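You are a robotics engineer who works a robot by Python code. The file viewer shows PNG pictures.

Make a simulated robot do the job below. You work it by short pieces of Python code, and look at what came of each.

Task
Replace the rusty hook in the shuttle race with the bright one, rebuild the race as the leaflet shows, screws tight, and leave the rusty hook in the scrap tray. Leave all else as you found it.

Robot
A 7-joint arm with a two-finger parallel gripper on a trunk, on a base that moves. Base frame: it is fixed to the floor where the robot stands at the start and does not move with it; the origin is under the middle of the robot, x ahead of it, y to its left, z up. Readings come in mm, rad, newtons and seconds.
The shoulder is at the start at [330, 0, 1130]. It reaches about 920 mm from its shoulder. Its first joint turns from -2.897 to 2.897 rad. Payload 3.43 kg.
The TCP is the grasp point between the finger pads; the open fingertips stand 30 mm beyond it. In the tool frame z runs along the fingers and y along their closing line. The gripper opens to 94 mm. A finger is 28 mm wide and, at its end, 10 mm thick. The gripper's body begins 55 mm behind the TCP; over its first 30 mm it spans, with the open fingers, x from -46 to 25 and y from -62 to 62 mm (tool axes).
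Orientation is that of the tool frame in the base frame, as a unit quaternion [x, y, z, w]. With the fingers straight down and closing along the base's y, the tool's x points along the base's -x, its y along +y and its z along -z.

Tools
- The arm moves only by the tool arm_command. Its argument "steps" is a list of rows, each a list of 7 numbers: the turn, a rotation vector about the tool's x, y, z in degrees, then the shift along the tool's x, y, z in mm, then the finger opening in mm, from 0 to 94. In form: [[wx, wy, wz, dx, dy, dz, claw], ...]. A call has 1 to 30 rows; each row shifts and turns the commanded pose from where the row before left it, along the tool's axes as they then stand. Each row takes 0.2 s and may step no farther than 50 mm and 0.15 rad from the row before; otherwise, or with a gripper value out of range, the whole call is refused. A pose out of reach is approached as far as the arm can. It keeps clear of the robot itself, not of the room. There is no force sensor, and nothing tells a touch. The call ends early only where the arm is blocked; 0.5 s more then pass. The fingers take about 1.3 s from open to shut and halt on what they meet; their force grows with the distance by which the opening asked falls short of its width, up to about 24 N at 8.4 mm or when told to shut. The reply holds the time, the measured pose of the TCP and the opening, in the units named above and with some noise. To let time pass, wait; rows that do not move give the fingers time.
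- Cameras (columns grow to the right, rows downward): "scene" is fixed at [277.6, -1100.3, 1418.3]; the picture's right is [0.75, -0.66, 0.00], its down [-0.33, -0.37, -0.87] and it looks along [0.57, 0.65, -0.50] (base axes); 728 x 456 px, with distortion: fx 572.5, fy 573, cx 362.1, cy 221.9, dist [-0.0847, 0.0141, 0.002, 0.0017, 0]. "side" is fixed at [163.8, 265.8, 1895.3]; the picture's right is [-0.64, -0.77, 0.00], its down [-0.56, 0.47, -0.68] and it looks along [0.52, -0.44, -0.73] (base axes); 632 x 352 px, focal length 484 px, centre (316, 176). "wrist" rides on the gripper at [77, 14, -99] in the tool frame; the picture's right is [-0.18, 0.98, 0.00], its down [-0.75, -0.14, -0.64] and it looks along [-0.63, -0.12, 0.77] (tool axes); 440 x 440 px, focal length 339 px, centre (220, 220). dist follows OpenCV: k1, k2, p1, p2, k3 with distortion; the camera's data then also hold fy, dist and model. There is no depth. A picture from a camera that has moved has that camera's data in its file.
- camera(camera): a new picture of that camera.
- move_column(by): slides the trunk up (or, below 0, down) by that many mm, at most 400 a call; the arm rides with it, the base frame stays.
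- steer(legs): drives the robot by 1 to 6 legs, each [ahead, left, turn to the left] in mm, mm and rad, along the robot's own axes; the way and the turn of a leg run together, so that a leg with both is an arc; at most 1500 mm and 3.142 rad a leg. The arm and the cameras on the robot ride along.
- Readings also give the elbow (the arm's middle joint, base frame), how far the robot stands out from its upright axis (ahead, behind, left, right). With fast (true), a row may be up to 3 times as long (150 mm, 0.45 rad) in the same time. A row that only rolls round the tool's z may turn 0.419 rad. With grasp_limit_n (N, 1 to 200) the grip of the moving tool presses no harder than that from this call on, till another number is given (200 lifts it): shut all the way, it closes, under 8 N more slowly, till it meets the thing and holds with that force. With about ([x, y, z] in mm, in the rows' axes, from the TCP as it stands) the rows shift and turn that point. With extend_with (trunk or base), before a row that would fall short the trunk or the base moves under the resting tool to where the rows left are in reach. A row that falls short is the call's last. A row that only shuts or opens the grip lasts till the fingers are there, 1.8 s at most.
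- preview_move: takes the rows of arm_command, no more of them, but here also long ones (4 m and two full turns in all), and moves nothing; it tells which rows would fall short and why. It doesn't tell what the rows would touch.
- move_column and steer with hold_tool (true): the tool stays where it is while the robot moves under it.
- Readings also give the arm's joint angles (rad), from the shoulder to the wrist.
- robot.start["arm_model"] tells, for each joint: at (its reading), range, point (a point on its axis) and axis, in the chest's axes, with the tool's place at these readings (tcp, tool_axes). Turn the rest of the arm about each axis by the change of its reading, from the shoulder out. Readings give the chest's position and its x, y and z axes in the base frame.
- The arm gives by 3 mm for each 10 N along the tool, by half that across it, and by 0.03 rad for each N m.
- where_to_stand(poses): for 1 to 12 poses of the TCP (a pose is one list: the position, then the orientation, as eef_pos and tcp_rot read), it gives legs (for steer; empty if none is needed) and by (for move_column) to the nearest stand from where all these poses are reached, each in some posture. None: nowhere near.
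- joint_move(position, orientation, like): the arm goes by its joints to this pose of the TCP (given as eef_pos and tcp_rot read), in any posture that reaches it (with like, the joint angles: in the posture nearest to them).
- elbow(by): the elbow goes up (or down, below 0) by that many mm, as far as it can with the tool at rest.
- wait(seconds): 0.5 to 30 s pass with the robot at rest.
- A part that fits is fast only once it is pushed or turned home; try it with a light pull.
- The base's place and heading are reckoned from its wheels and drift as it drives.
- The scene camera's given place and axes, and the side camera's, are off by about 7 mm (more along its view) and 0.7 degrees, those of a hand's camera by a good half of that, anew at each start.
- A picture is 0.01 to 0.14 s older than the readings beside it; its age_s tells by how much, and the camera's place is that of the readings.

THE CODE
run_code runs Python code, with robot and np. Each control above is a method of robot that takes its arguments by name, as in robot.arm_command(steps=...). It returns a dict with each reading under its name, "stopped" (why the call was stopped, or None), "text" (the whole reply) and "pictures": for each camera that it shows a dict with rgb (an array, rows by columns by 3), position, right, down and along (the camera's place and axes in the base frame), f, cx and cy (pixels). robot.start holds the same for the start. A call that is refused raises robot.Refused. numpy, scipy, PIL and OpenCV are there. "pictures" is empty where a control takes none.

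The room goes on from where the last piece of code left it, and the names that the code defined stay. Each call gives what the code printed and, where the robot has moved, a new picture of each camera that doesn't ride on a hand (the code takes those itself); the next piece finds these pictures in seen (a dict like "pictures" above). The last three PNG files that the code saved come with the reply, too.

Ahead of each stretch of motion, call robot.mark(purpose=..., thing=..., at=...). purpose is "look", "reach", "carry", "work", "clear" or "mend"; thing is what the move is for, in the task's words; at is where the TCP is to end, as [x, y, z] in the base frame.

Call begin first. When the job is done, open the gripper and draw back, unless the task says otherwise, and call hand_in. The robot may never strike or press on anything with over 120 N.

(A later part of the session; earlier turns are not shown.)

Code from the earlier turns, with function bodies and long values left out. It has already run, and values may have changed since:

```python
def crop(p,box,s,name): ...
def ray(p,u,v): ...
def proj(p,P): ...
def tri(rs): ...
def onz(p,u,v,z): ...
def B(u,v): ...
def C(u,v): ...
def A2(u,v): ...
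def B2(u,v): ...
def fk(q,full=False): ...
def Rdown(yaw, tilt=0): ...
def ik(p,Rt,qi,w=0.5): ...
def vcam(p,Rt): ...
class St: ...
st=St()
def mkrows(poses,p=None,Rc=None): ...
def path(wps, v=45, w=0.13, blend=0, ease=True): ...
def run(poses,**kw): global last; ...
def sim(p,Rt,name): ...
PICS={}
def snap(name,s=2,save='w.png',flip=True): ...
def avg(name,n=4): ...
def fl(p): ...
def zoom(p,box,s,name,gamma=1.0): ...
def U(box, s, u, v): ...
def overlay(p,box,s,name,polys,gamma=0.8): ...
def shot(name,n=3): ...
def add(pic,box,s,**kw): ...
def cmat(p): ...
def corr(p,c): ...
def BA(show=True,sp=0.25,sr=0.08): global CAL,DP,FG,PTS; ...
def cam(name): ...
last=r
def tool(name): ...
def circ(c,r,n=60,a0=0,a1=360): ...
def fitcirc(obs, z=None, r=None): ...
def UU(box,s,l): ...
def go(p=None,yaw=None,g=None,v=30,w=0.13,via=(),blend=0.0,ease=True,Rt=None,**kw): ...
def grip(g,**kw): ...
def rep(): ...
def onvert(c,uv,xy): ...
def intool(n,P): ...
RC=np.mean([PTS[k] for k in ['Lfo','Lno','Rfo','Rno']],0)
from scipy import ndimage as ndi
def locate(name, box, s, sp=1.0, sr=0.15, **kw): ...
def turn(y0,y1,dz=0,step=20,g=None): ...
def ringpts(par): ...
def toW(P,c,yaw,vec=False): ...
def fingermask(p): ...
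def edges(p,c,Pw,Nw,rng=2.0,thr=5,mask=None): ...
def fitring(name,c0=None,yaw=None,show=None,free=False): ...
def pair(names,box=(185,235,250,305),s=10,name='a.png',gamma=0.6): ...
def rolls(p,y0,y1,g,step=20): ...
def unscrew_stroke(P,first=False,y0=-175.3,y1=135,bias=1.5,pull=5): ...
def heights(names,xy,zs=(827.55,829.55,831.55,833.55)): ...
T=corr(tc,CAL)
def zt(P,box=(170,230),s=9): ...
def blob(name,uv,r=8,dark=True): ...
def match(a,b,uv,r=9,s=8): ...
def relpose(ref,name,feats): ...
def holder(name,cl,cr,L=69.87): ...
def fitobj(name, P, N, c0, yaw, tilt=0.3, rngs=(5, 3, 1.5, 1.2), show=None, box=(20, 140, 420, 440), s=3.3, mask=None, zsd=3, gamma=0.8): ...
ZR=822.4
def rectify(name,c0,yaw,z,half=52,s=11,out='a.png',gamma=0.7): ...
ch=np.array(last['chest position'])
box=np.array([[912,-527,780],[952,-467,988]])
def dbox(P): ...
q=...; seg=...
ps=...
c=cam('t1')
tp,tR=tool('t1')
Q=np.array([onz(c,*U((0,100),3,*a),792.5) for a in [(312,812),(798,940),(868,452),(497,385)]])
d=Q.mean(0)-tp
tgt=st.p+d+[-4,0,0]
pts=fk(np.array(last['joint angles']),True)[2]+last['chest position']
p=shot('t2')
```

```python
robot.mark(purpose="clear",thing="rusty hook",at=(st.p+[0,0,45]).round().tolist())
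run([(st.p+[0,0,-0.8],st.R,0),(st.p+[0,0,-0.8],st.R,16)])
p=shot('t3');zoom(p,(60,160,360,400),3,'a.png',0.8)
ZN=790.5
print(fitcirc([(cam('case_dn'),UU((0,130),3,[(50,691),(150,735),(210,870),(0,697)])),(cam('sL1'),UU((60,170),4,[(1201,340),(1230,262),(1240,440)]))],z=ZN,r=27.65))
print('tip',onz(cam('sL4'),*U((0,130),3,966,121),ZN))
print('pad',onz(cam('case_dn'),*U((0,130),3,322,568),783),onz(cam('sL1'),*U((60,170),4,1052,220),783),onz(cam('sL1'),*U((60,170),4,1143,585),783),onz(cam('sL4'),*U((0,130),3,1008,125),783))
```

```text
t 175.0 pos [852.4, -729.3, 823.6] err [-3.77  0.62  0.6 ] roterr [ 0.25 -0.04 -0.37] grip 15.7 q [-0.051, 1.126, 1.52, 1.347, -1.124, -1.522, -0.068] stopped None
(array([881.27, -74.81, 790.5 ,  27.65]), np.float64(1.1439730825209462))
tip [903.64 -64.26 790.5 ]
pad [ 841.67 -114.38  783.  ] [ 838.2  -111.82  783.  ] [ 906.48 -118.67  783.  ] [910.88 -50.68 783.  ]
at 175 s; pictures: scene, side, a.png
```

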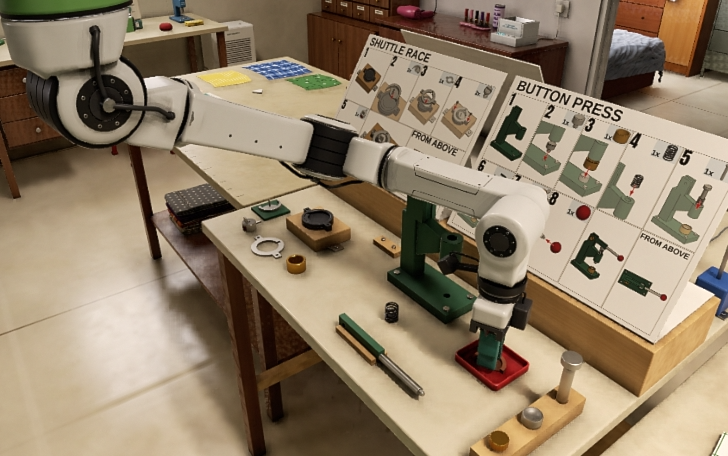

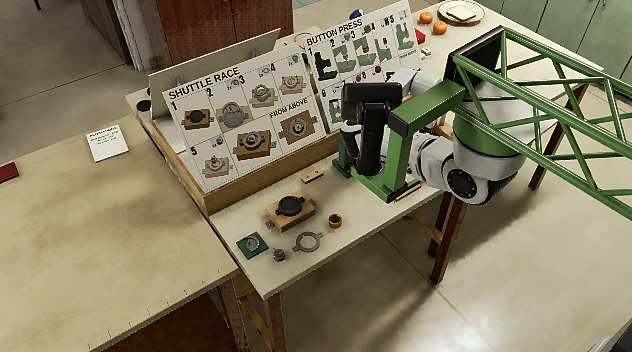

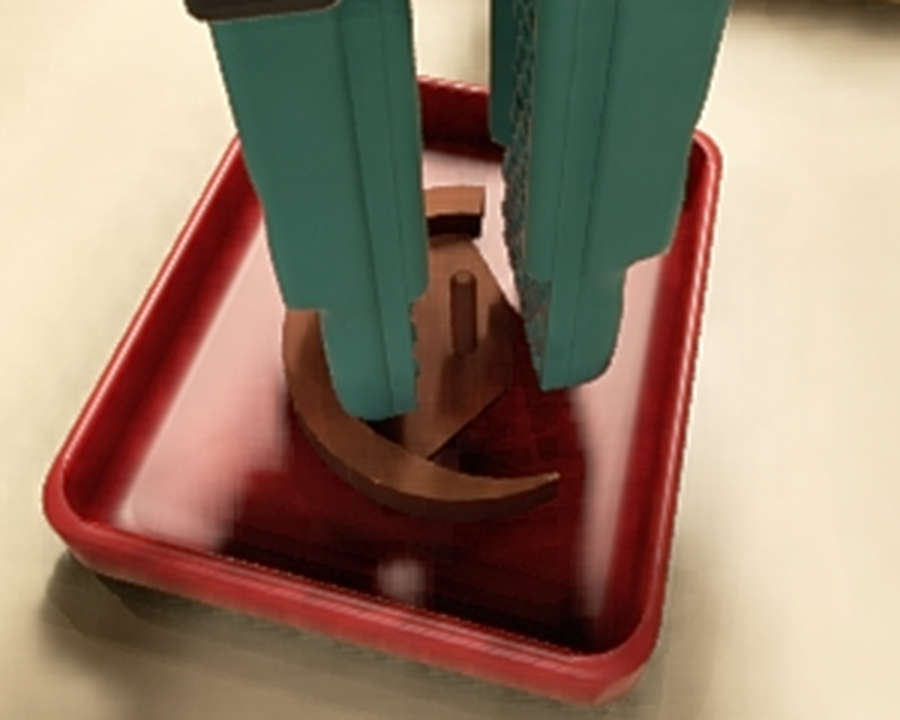

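```python
robot.mark(purpose="reach",thing="bright hook",at=[879,-76,825])
tgt=np.array([878,-76,851])
ps=path([(st.p+[0,0,40],st.R,18),((822,-675,895),Rdown(-72),22),((803,-570,900),Rdown(-75),30),((803,-430,900),Rdown(-78),40),((845,-200,893),Rdown(-82),55),((874,-88,872),Rdown(-85),60),(tgt,Rdown(-85),60)],v=44,blend=0.9)
print(len(ps),robot.preview_move(steps=mkrows(ps))['text'])
run(ps);print(last['elbow'])
p=shot('n1');zoom(p,(110,215,320,400),6.5,'a.png',1.0)
```

```text
18 every row is in reach
t 179.4 pos [879.0, -75.7, 851.4] err [1.  0.3 0.4] roterr [ 0.18 -0.32 -0.54] grip 62.6 q [-1.393, 1.339, 1.728, 1.386, -1.365, -1.374, 1.461] stopped None
[556.3, -38.0, 1131.8]
at 179 s; pictures: scene, side, a.png
```

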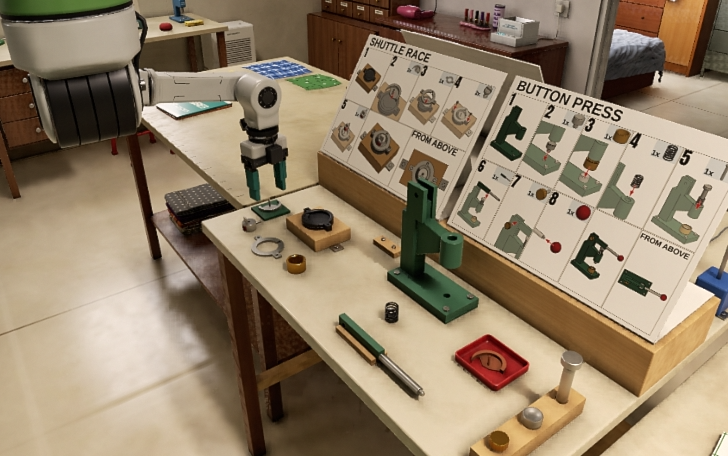

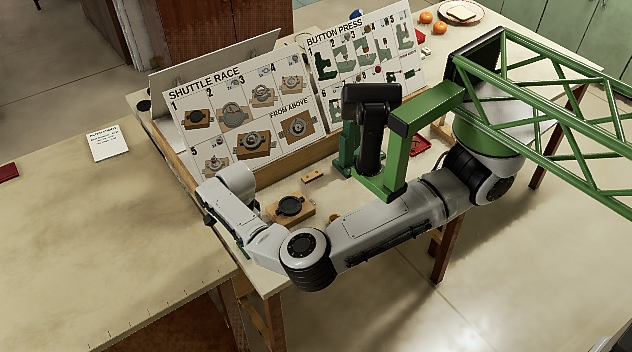

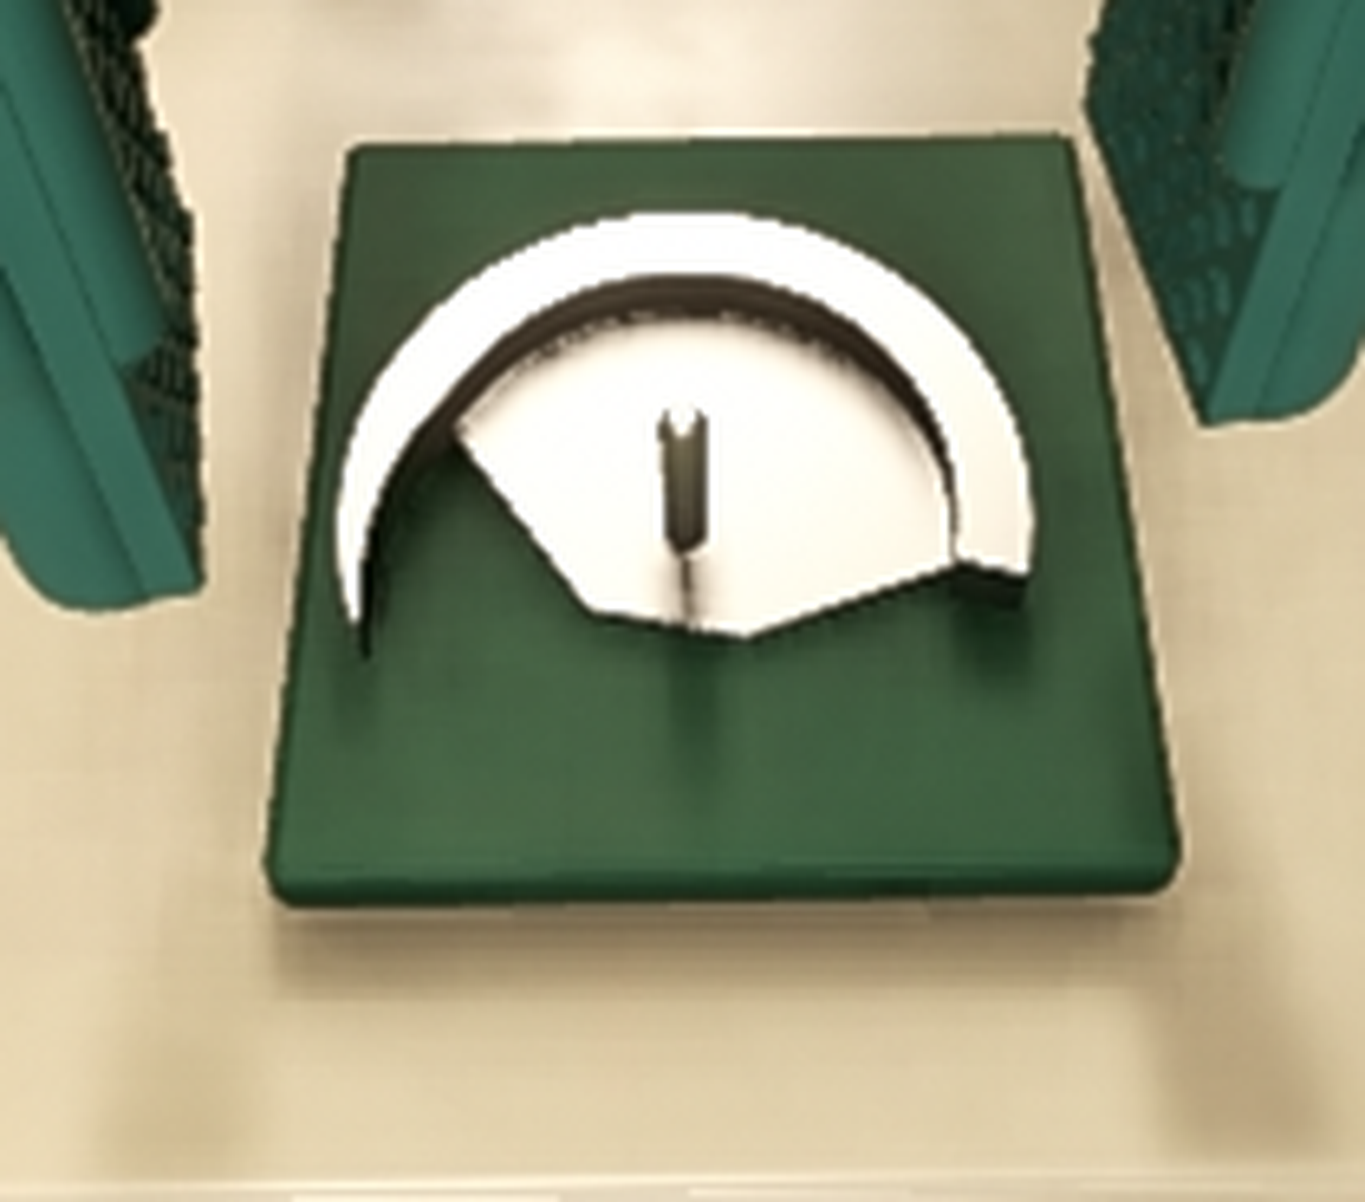

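```python
def hookpts():
    P=[];N=[]
    for a in np.arange(-104,105,4):
        n=np.array([np.cos(np.radians(a)),np.sin(np.radians(a)),0]);P.append(27.65*n);N.append(n)
        ri=np.interp(a,[-108,52,60,70,80,90,100,108],[21.7,21.7,21.95,22.7,23.7,24.7,25.8,26.7])
        if a<92: P.append(ri*n);N.append(-n)
    a=np.radians(-107.8)
    for r_ in np.linspace(22.6,26.8,6): P.append(r_*np.array([np.cos(a),np.sin(a),0]));N.append([np.sin(a),-np.cos(a),0])
    pl=lambda u,v:np.array([35-v/16,35-u/16,-5.4])
    poly=[pl(275,412),pl(428,650),pl(626,697),pl(862,635)]
    for a,b in zip(poly[:-1],poly[1:]):
        d=(b-a)/np.linalg.norm(b-a)
        for t in np.linspace(0.2,0.8,7): P.append(a+t*(b-a));N.append([d[1],-d[0],0])
    return np.array(P),np.array(N)
HP,HN=hookpts()
fitobj('k1',HP,HN,np.array([*RC[:2],821.7]),-5,rngs=(1.5,1.2),show='b.png',box=(140,240,300,370),s=7)
def fmask(p):
    im=p['rgb'].astype(float);m=(im[...,1]>im[...,0]*1.15+4)&(im[...,2]>im[...,0]*1.15+3)&(im[...,2]>0.7*im[...,1])
    m=ndi.binary_opening(m,iterations=2);return ndi.binary_dilation(ndi.binary_fill_holes(m),iterations=4)
c=cam('n1');s0=onz(c,*U((110,215),6.5,686,538),785);print(s0)
nc,ny,nt=fitobj('n1',HP,HN,s0+[0,0,5.4],-85,mask=fmask(PICS['n1']),show='a.png',box=(140,230,300,340),s=8)
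```

```text
k1 n 129 med 0.13 world [ 898.09 -236.81  821.05] yaw -4.24 | tool [-0.41 -0.21 61.83] ang 88.72 tilt [ 0.53 -0.36]
[878.9  -77.66 785.  ]
n1 n 129 med 0.19 world [878.99 -76.24 793.44] yaw -90.83 | tool [-2.82 -0.55 60.83] ang -174.81 tilt [-1.99 -0.6 ]
at 179 s; pictures: b.png, a.png
```

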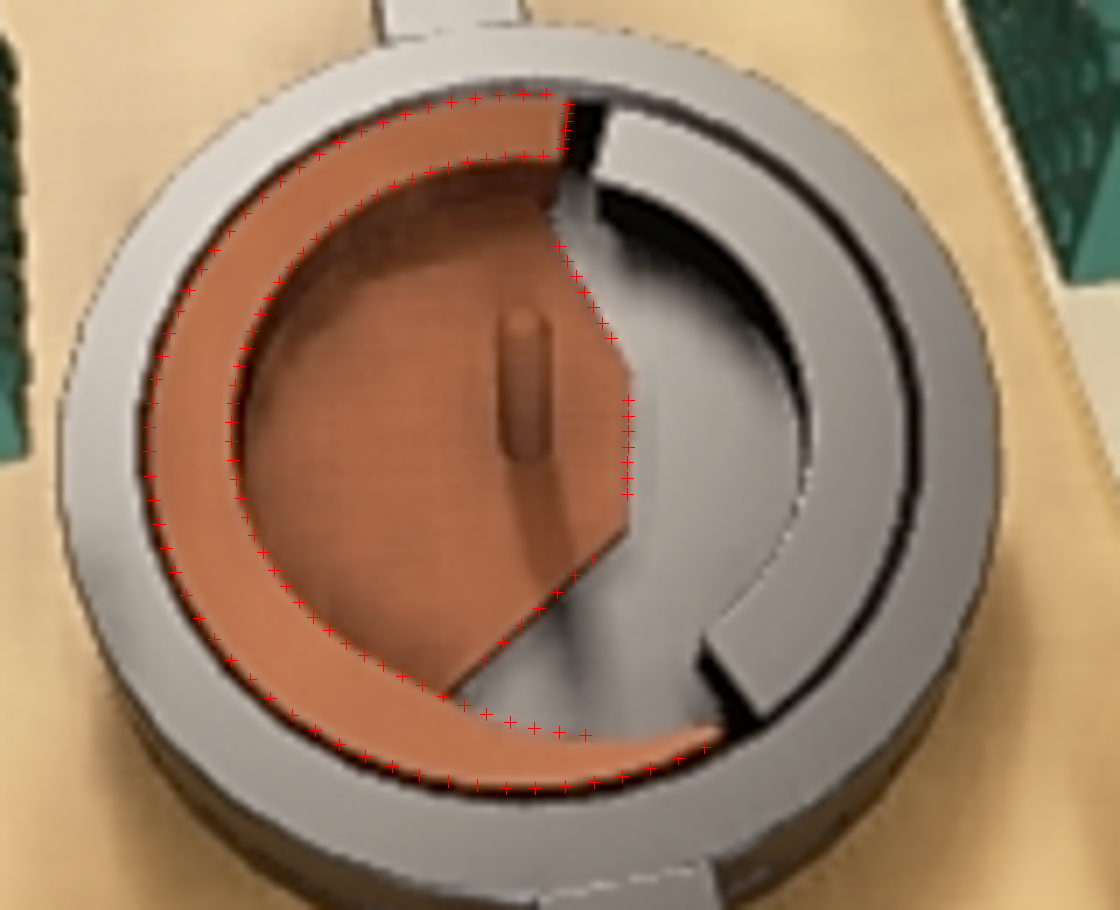

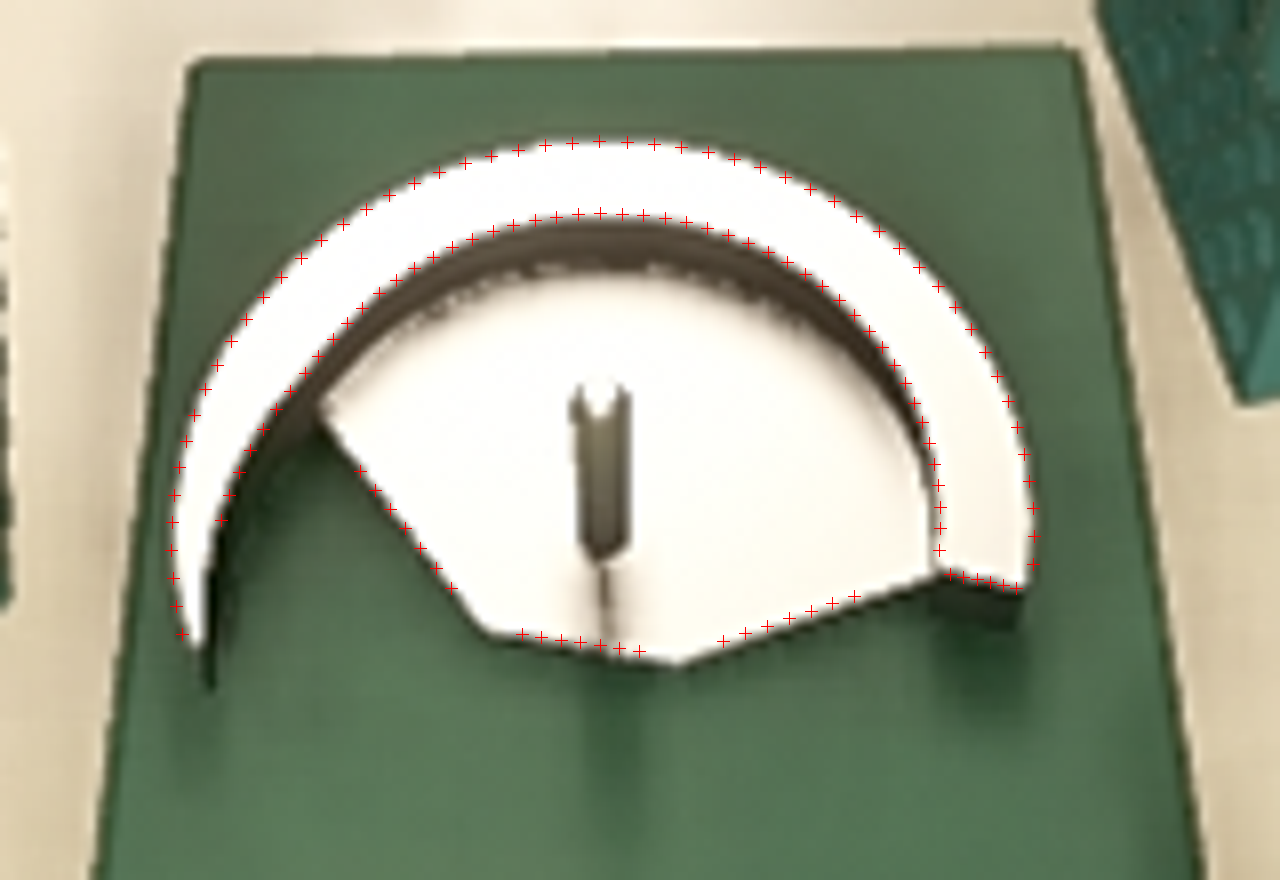

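```python
RIM=np.abs(HP[:,2])<1e-6
nc,ny,nt=fitobj('n1',HP[RIM],HN[RIM],nc,ny,tilt=0.02,mask=fmask(PICS['n1']),rngs=(2,1.2))
tgt=st.p+st.R.apply([nt[0],nt[1],nt[2]-35.6]);print(tgt)
run([(tgt+[0,0,z],Rdown(y),g) for z,g,y in ((21,34,-87),(14,20,-89.5),(7,20,-90.5),(2.5,20,-90.5),(0,20,-90.5))])
p=shot('n2');nc2,ny2,nt2=fitobj('n2',HP[RIM],HN[RIM],nc,ny,tilt=0.02,mask=fmask(p),show='a.png',box=(130,205,310,335),s=7)
```

```text
n1 n 108 med 0.13 world [878.95 -77.12 792.86] yaw -91.92 | tool [-3.7  -0.66 61.41] ang -173.71 tilt [-0.21 -0.38]
[877.66 -79.74 825.19]
t 180.8 pos [879.8, -78.5, 826.1] err [2.14 1.24 0.91] roterr [ 0.08 -0.24 -0.47] grip 19.7 q [-1.382, 1.3, 1.751, 1.356, -1.337, -1.339, 1.562] stopped None
n2 n 34 med 0.11 world [878.61 -78.13 791.12] yaw -91.96 | tool [-1.08  0.02 34.89] ang -179.05 tilt [-0.21 -0.24]
at 181 s; pictures: scene, side, a.png
```

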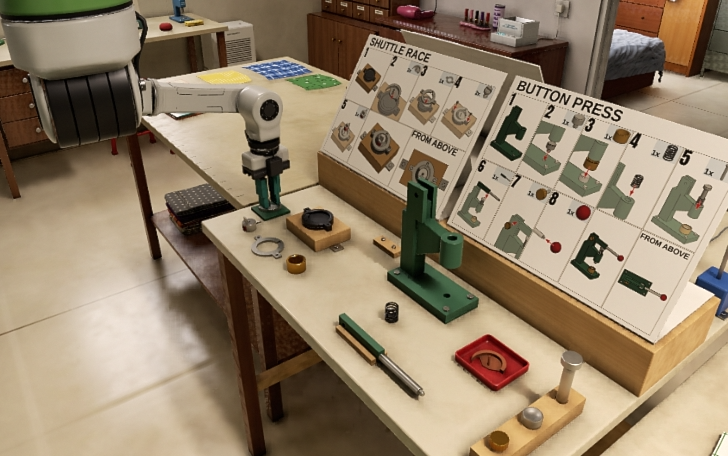

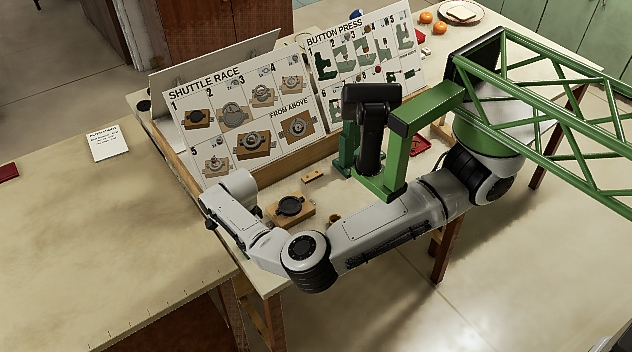

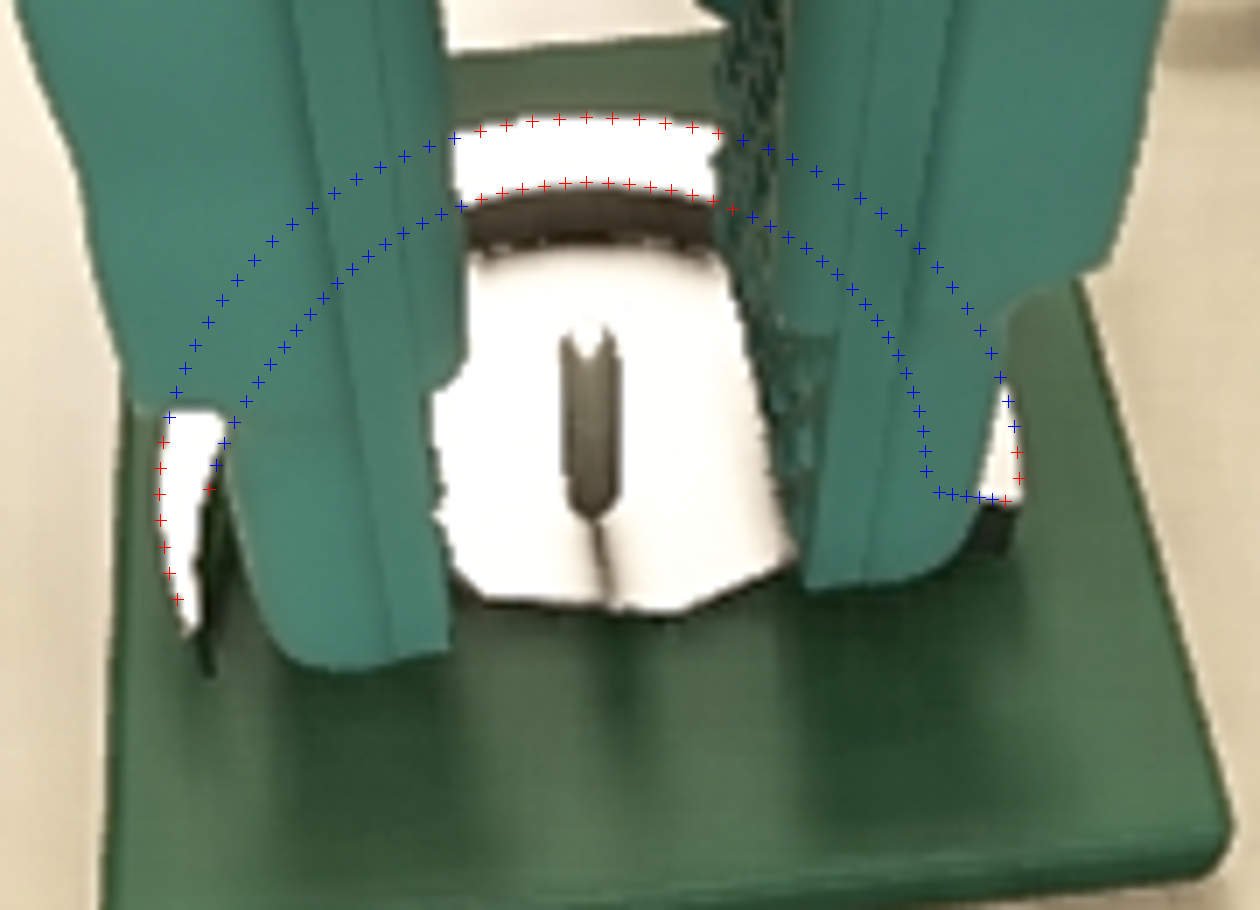

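```python
grip(0);P=st.p.copy()
p=shot('n3');nc3,ny3,nt3=fitobj('n3',HP[RIM],HN[RIM],nc2,ny2,tilt=0.02,mask=fmask(p),rngs=(3,1.5,1.2),show='b.png',box=(130,205,310,335),s=6)
robot.mark(purpose="carry",thing="bright hook",at=[897,-237,857])
YH=-5+(-90.5-ny3)-0.0;print('yaw',YH)
tgt=np.array([896.0,-237.0,873.5])
ps=[(P+[0,0,3],st.R,0)]+path([(P+[0,0,24],st.R,0),((882,-115,884),Rdown(-68),0),(tgt+[-2,12,12],Rdown(YH-5),0),(tgt,Rdown(YH),0)],v=28,w=0.14,blend=0.6)
print(len(ps),robot.preview_move(steps=mkrows(ps))['text'])
run(ps);print(last['elbow'])
p=shot('n4');zoom(p,(90,195,350,385),5,'a.png',0.8)
```

```text
t 181.7 pos [879.5, -78.9, 826.5] err [1.84 0.84 1.31] roterr [ 0.08 -0.24 -0.47] grip 2.7 q [-1.384, 1.302, 1.751, 1.36, -1.335, -1.34, 1.559] stopped None
n3 n 45 med 0.08 world [878.07 -78.18 791.25] yaw -92.08 | tool [-0.74 -0.27 35.25] ang -178.92 tilt [-0.21 -0.25]
yaw -3.415345515821471
14 every row is in reach
t 185.2 pos [898.3, -238.2, 874.0] err [ 2.3 -1.2  0.5] roterr [-0.12 -0.23 -0.37] grip 2.7 q [-1.218, 1.257, 1.634, 1.655, -1.253, -1.532, -0.386] stopped None
[614.2, -70.0, 1103.2]
at 185 s; pictures: scene, side, b.png, a.png
```

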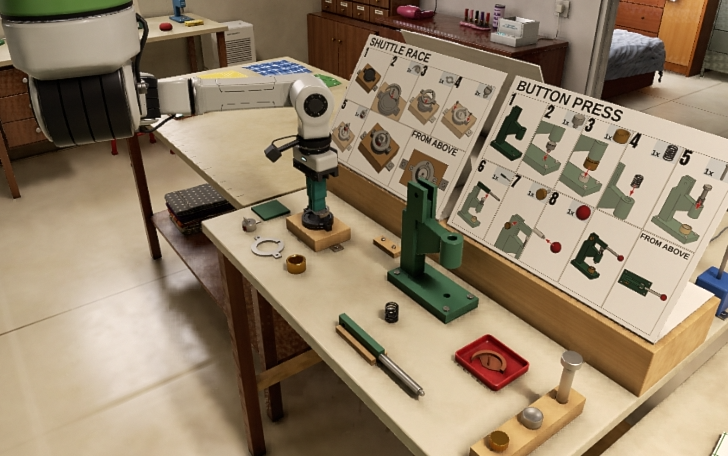

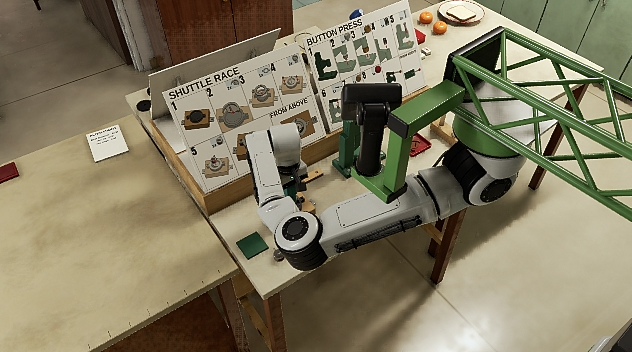

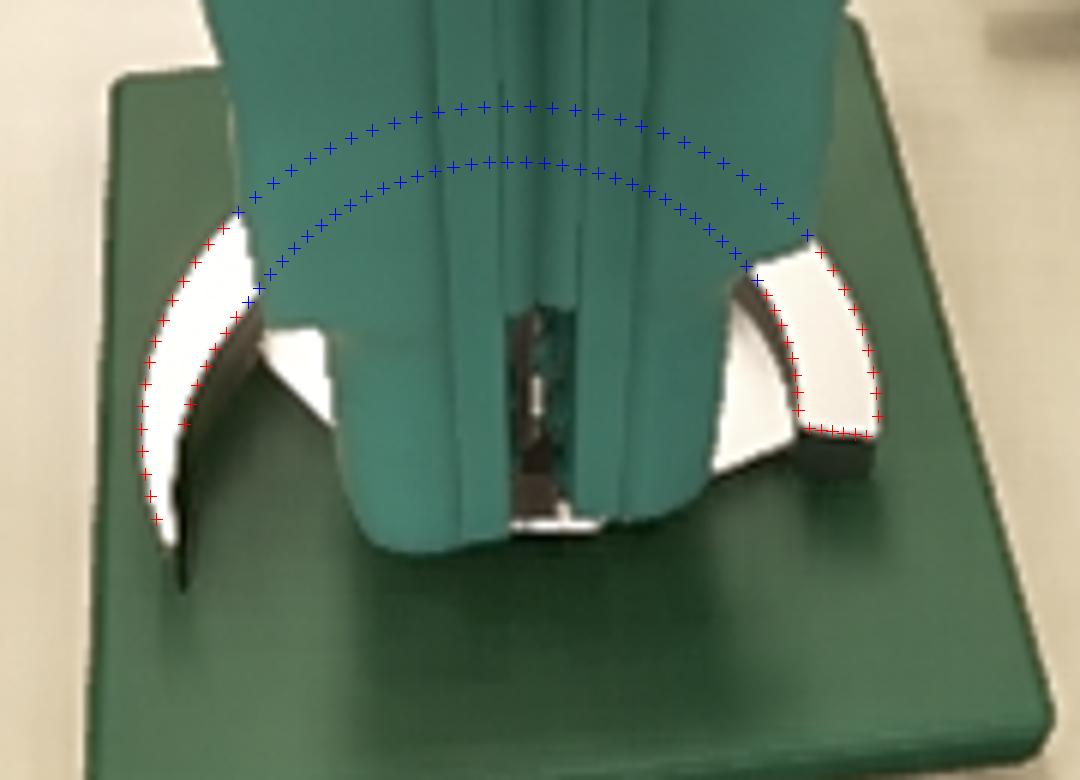

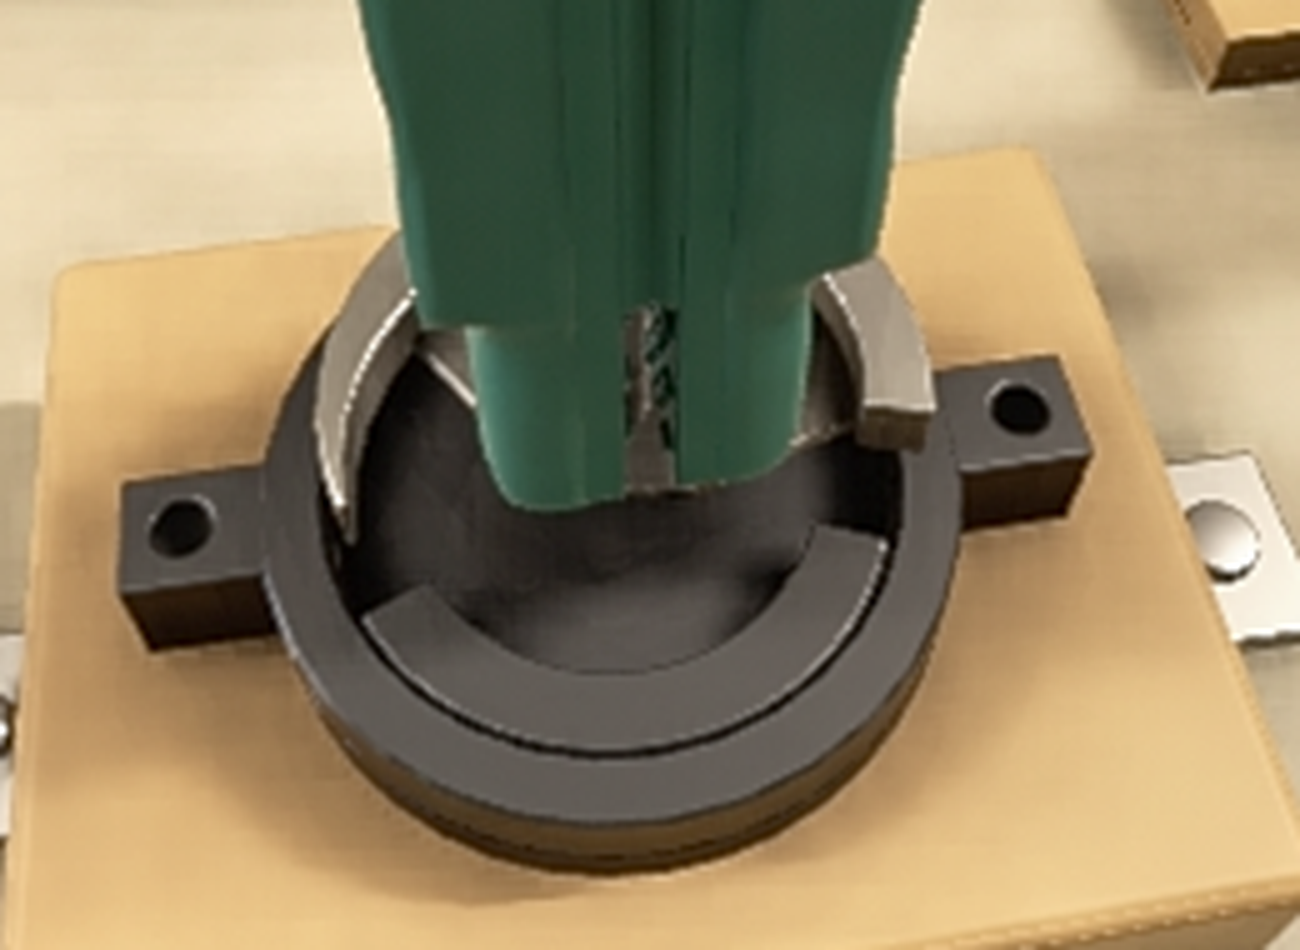

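```python
def racepts():
    P=[];N=[]
    for a in np.radians(np.arange(0,360,4)):
        n=np.array([np.cos(a),np.sin(a)])
        if abs(34.2*n[0])>8: P.append(34.25*n);N.append(n)
        P.append(28.5*n);N.append(-n)
    for s in (1,-1):
        for e in (1,-1):
            for y in np.linspace(36.5,46,6): P.append([e*5.85,s*y]);N.append([e,0])
        for x in np.linspace(-4.5,4.5,5): P.append([x,s*47.55]);N.append([0,s])
        for a in np.radians(np.arange(0,360,30)):
            n=np.array([np.cos(a),np.sin(a)]);P.append(np.array([0,s*41.4])+2.95*n);N.append(-n)
    return np.array(P),np.array(N)
QP,QN=racepts();RCq=np.array([*RC[:2],ZR])
fitobj('k1',QP,QN,RCq,-5,rngs=(1.5,1.2),tilt=0.1)
sel=(QP[:,0]<-9)|(np.abs(QP[:,1])>35)
qc,qy,qt=fitobj('n4',QP[sel],QN[sel],RCq,-5,tilt=0.1,mask=fmask(PICS['n4']),rngs=(4,2,1.2),show='a.png',box=(90,195,350,385),s=5)
tp,tR=tool('n4')
hc,hy,ht=fitobj('n4',HP[RIM],HN[RIM],tp+tR.apply(nt3),-5.3,tilt=0.02,mask=fmask(PICS['n4']),rngs=(1.5,1.2),show='b.png',box=(130,225,310,325),s=7)
```

```text
k1 n 226 med 0.15 world [ 898.03 -236.41  822.11] yaw -5.03 | tool [-0.   -0.3  60.77] ang 89.52 tilt [-0.4  -0.09]
n4 n 129 med 0.2 world [ 899.16 -236.47  822.06] yaw -5.04 | tool [-0.82  1.25 52.11] ang -178.95 tilt [0.26 0.15]
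n4 n 47 med 0.15 world [ 898.1  -237.73  839.49] yaw -3.33 | tool [ 0.09 -0.13 34.69] ang 179.34 tilt [0.2  0.19]
at 185 s; pictures: a.png, b.png
```

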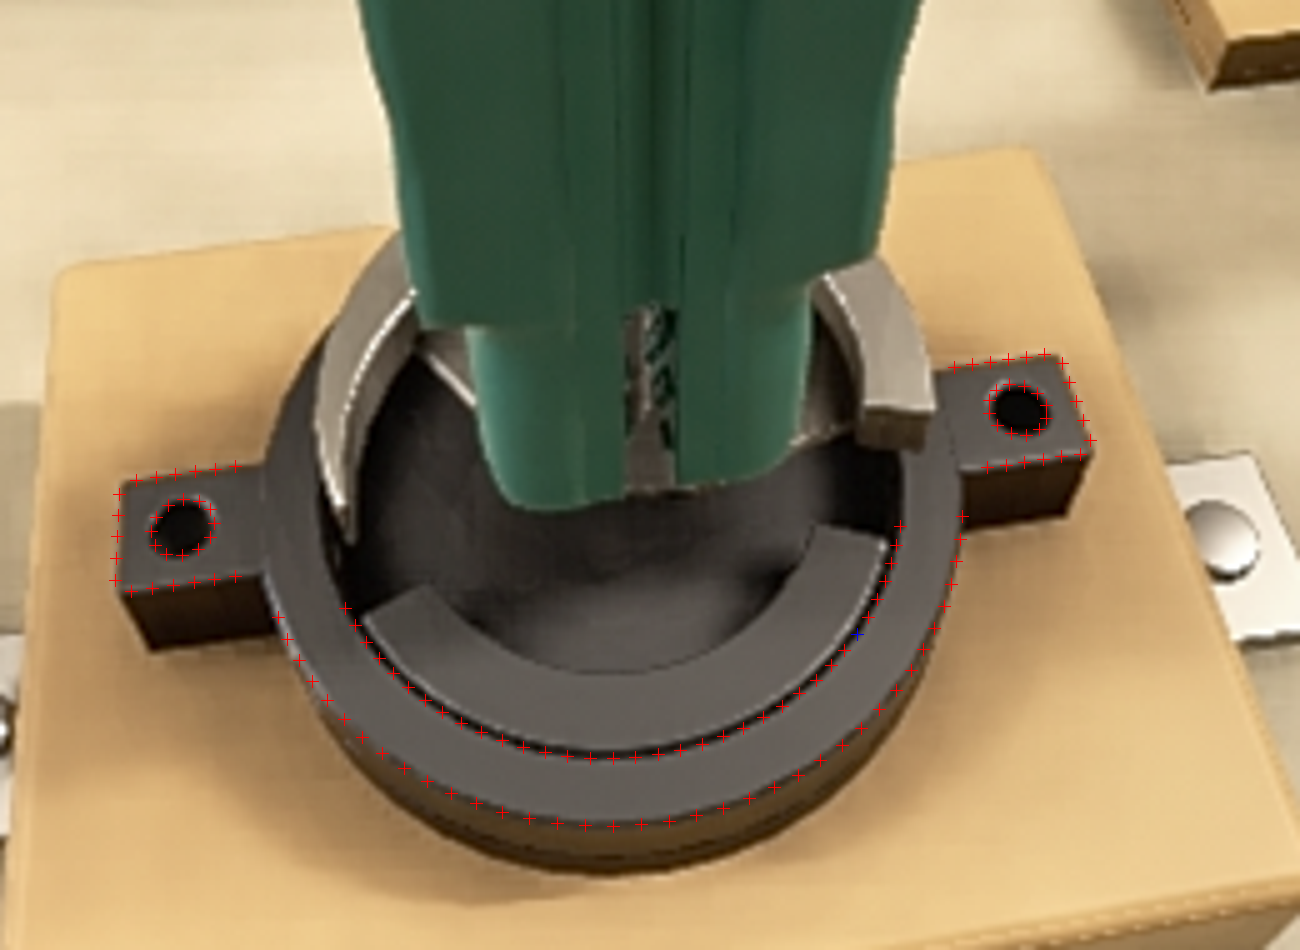

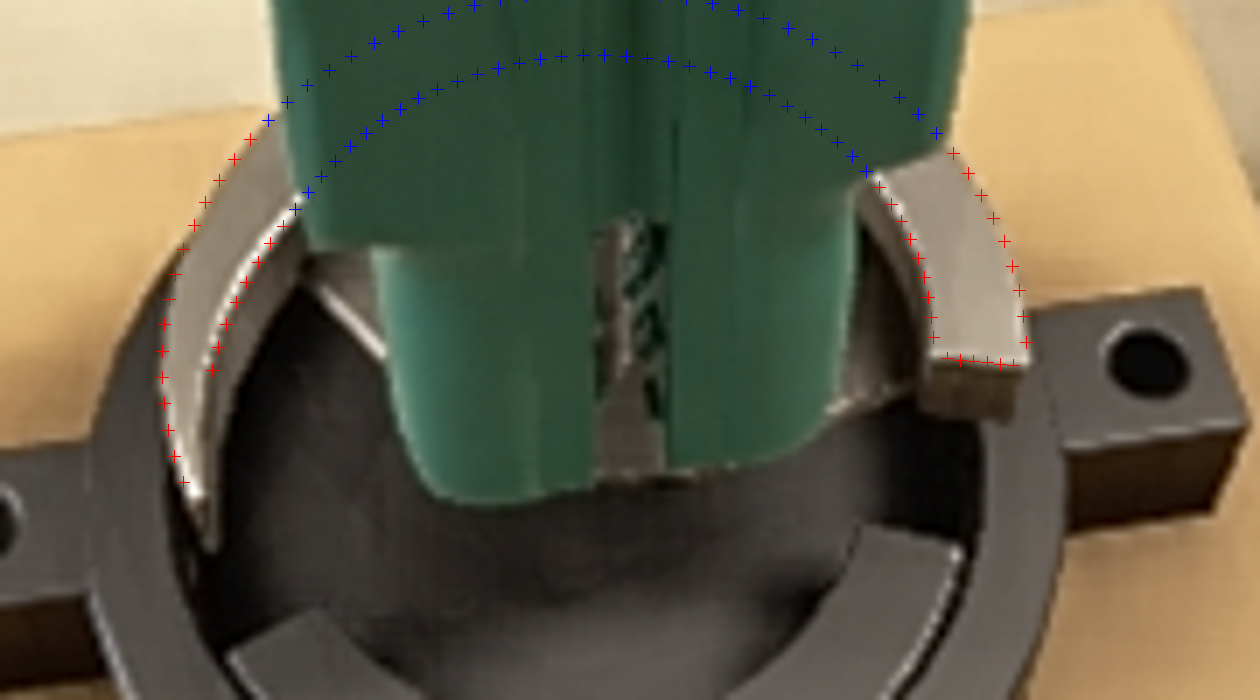

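```python
a=onz(T,*U((130,225),7,199,499),35);b=onz(T,*U((130,225),7,1027,362),35);print('new chord',a,b,np.degrees(np.arctan2(*(a-b)[:2])))
a=onz(cam('k1'),*U((110,215),6.5,866,841),821.5);b=onz(cam('k1'),*U((110,215),6.5,724,254),821.5);print('old chord (race -5)',-np.degrees(np.arctan2(*(a-b)[:2])),np.linalg.norm(a-b))
tgt=st.p+st.R.apply([0.1,1.35,7.3])
run([(tgt+[0,0,3],Rdown(YH-0.7),0),(tgt,Rdown(YH-0.7),0)])
p=shot('n5')
qc,qy,qt=fitobj('n5',QP[sel],QN[sel],qc,-5,tilt=0.1,mask=fmask(p),rngs=(4,2,1.2))
zoom(p,(110,205,330,365),6,'a.png',0.7)
```

```text
new chord [ 8.11 25.79 35.  ] [  7.73 -26.73  35.  ] 0.414435305235946
old chord (race -5) -4.408357250107989 51.53968146625688
t 185.8 pos [895.5, -236.8, 868.4] err [-0.48 -1.15  2.2 ] roterr [-0.12 -0.22 -0.13] grip 2.7 q [-1.223, 1.248, 1.642, 1.649, -1.244, -1.524, -0.368] stopped None
n5 n 130 med 0.33 world [ 898.59 -237.81  821.55] yaw -5.15 | tool [-1.94 -1.01 45.29] ang -179.29 tilt [ 3.08 -0.08]
at 186 s; pictures: scene, side, a.png
```

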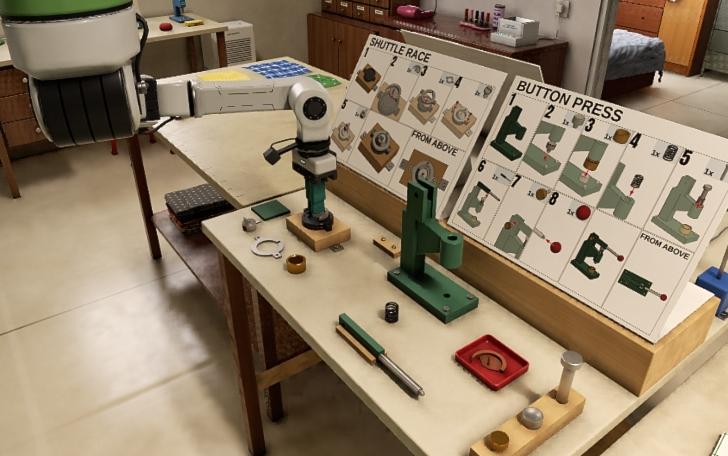

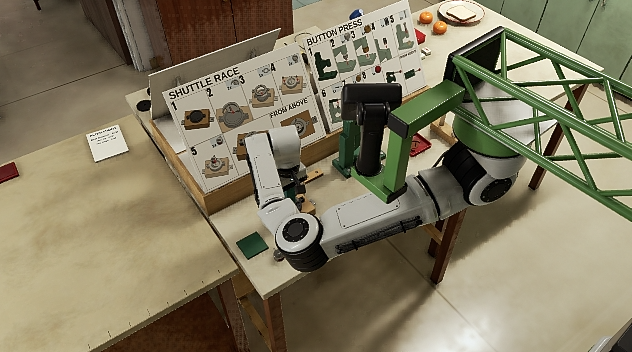

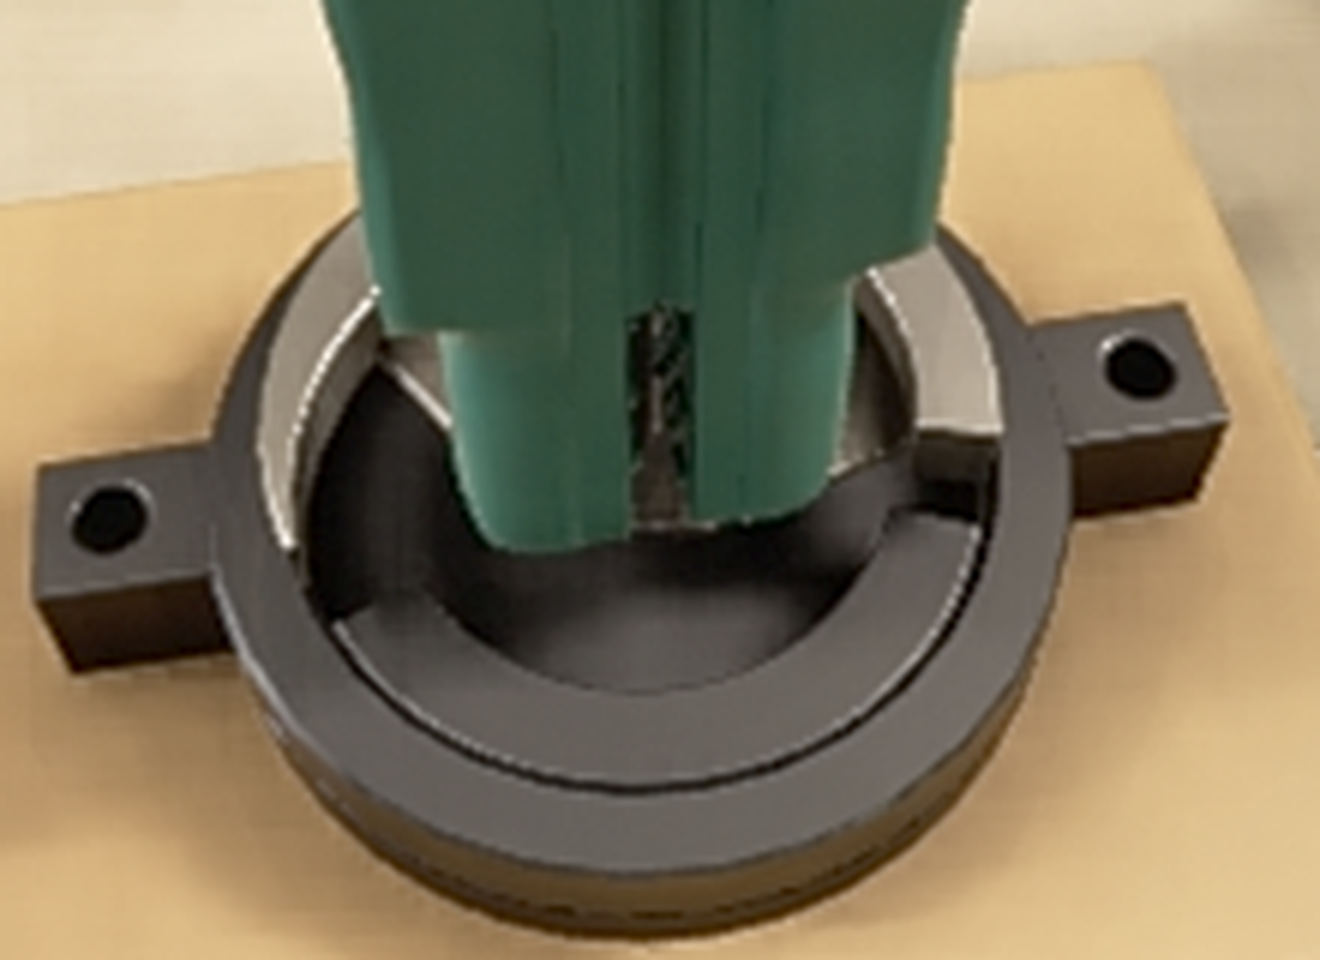

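```python
def fromholes(name,box,s,L,Rr,D=82.85):
    from scipy.optimize import brentq
    c=cam(name);z=brentq(lambda z:np.linalg.norm(onz(c,*U(box,s,*L),z)-onz(c,*U(box,s,*Rr),z))-D,760,900)
    a,b=onz(c,*U(box,s,*L),z),onz(c,*U(box,s,*Rr),z);print('holes',intool(name,(a+b)/2));return (a+b)/2,-np.degrees(np.arctan2(*(a-b)[:2]))
c0,y0=fromholes('n5',(110,205),6,(110,517),(1139,364))
qc,qy,qt=fitobj('n5',QP[sel],QN[sel],c0,y0,tilt=0.03,mask=fmask(p),rngs=(1.5,1.2),show='a.png',box=(110,205,330,365),s=6)
```

```text
holes [-1.84 -1.1  44.59]
n5 n 127 med 0.15 world [ 898.57 -237.89  821.56] yaw -4.98 | tool [-1.93 -1.09 45.28] ang -179.46 tilt [0.11 0.16]
at 186 s; pictures: a.png
```

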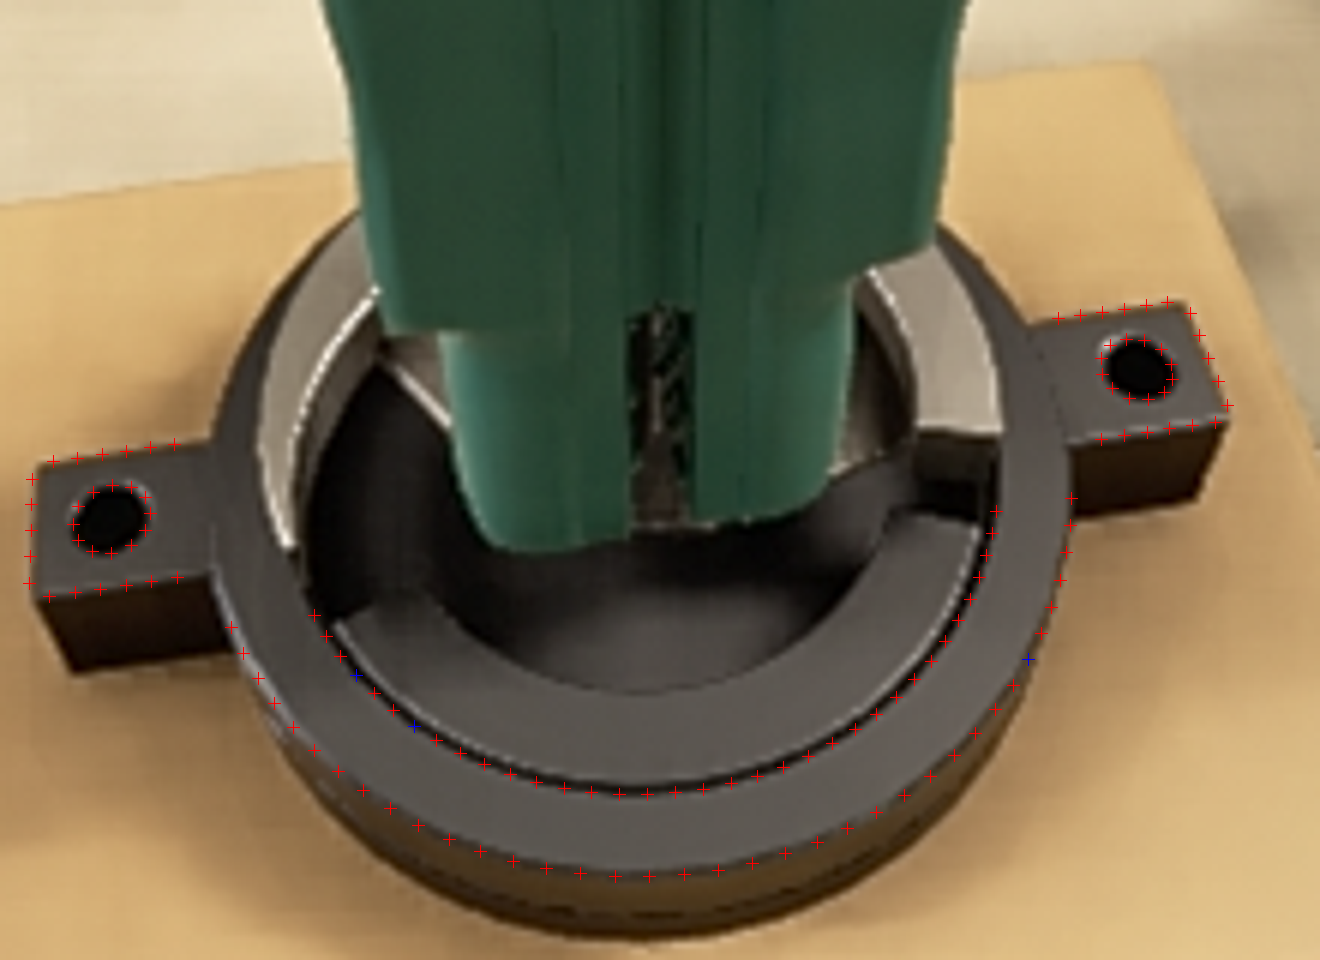

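```python
p=shot('n5b');qc,qy,qt=fitobj('n5b',QP[sel],QN[sel],qc,qy,tilt=0.03,mask=fmask(p),rngs=(1.5,1.2))
print(p['position'],PICS['n5']['position'])
```

```text
n5b n 128 med 0.18 world [ 898.56 -237.88  821.55] yaw -4.99 | tool [-1.92 -1.09 45.29] ang -179.45 tilt [0.11 0.16]
[ 821.1 -215.1  966.3] [ 821.1 -215.1  966.3]
at 186 s; pictures: none, as the robot has not moved
```

```python
tgt=st.p+st.R.apply([-0.8,-0.75,1.6])
run([(tgt,st.R,0),(tgt,st.R,0)])
p=shot('n6');tp,tR=tool('n6');qc,qy,qt=fitobj('n6',QP[sel],QN[sel],tp+tR.apply(qt-[-0.8,-0.75,1.6]),qy,tilt=0.01,mask=fmask(p),rngs=(2.5,1.5,1.2),show='a.png',box=(110,205,330,365),s=6)
```

```text
t 186.3 pos [898.7, -236.8, 865.7] err [ 1.98 -0.35  1.1 ] roterr [-0.12 -0.22 -0.13] grip 2.7 q [-1.22, 1.246, 1.642, 1.644, -1.243, -1.522, -0.368] stopped None
n6 n 129 med 0.38 world [ 898.01 -239.11  821.68] yaw -4.97 | tool [-1.28 -0.47 44.17] ang -179.46 tilt [0.12 0.13]
at 186 s; pictures: scene, side, a.png
```

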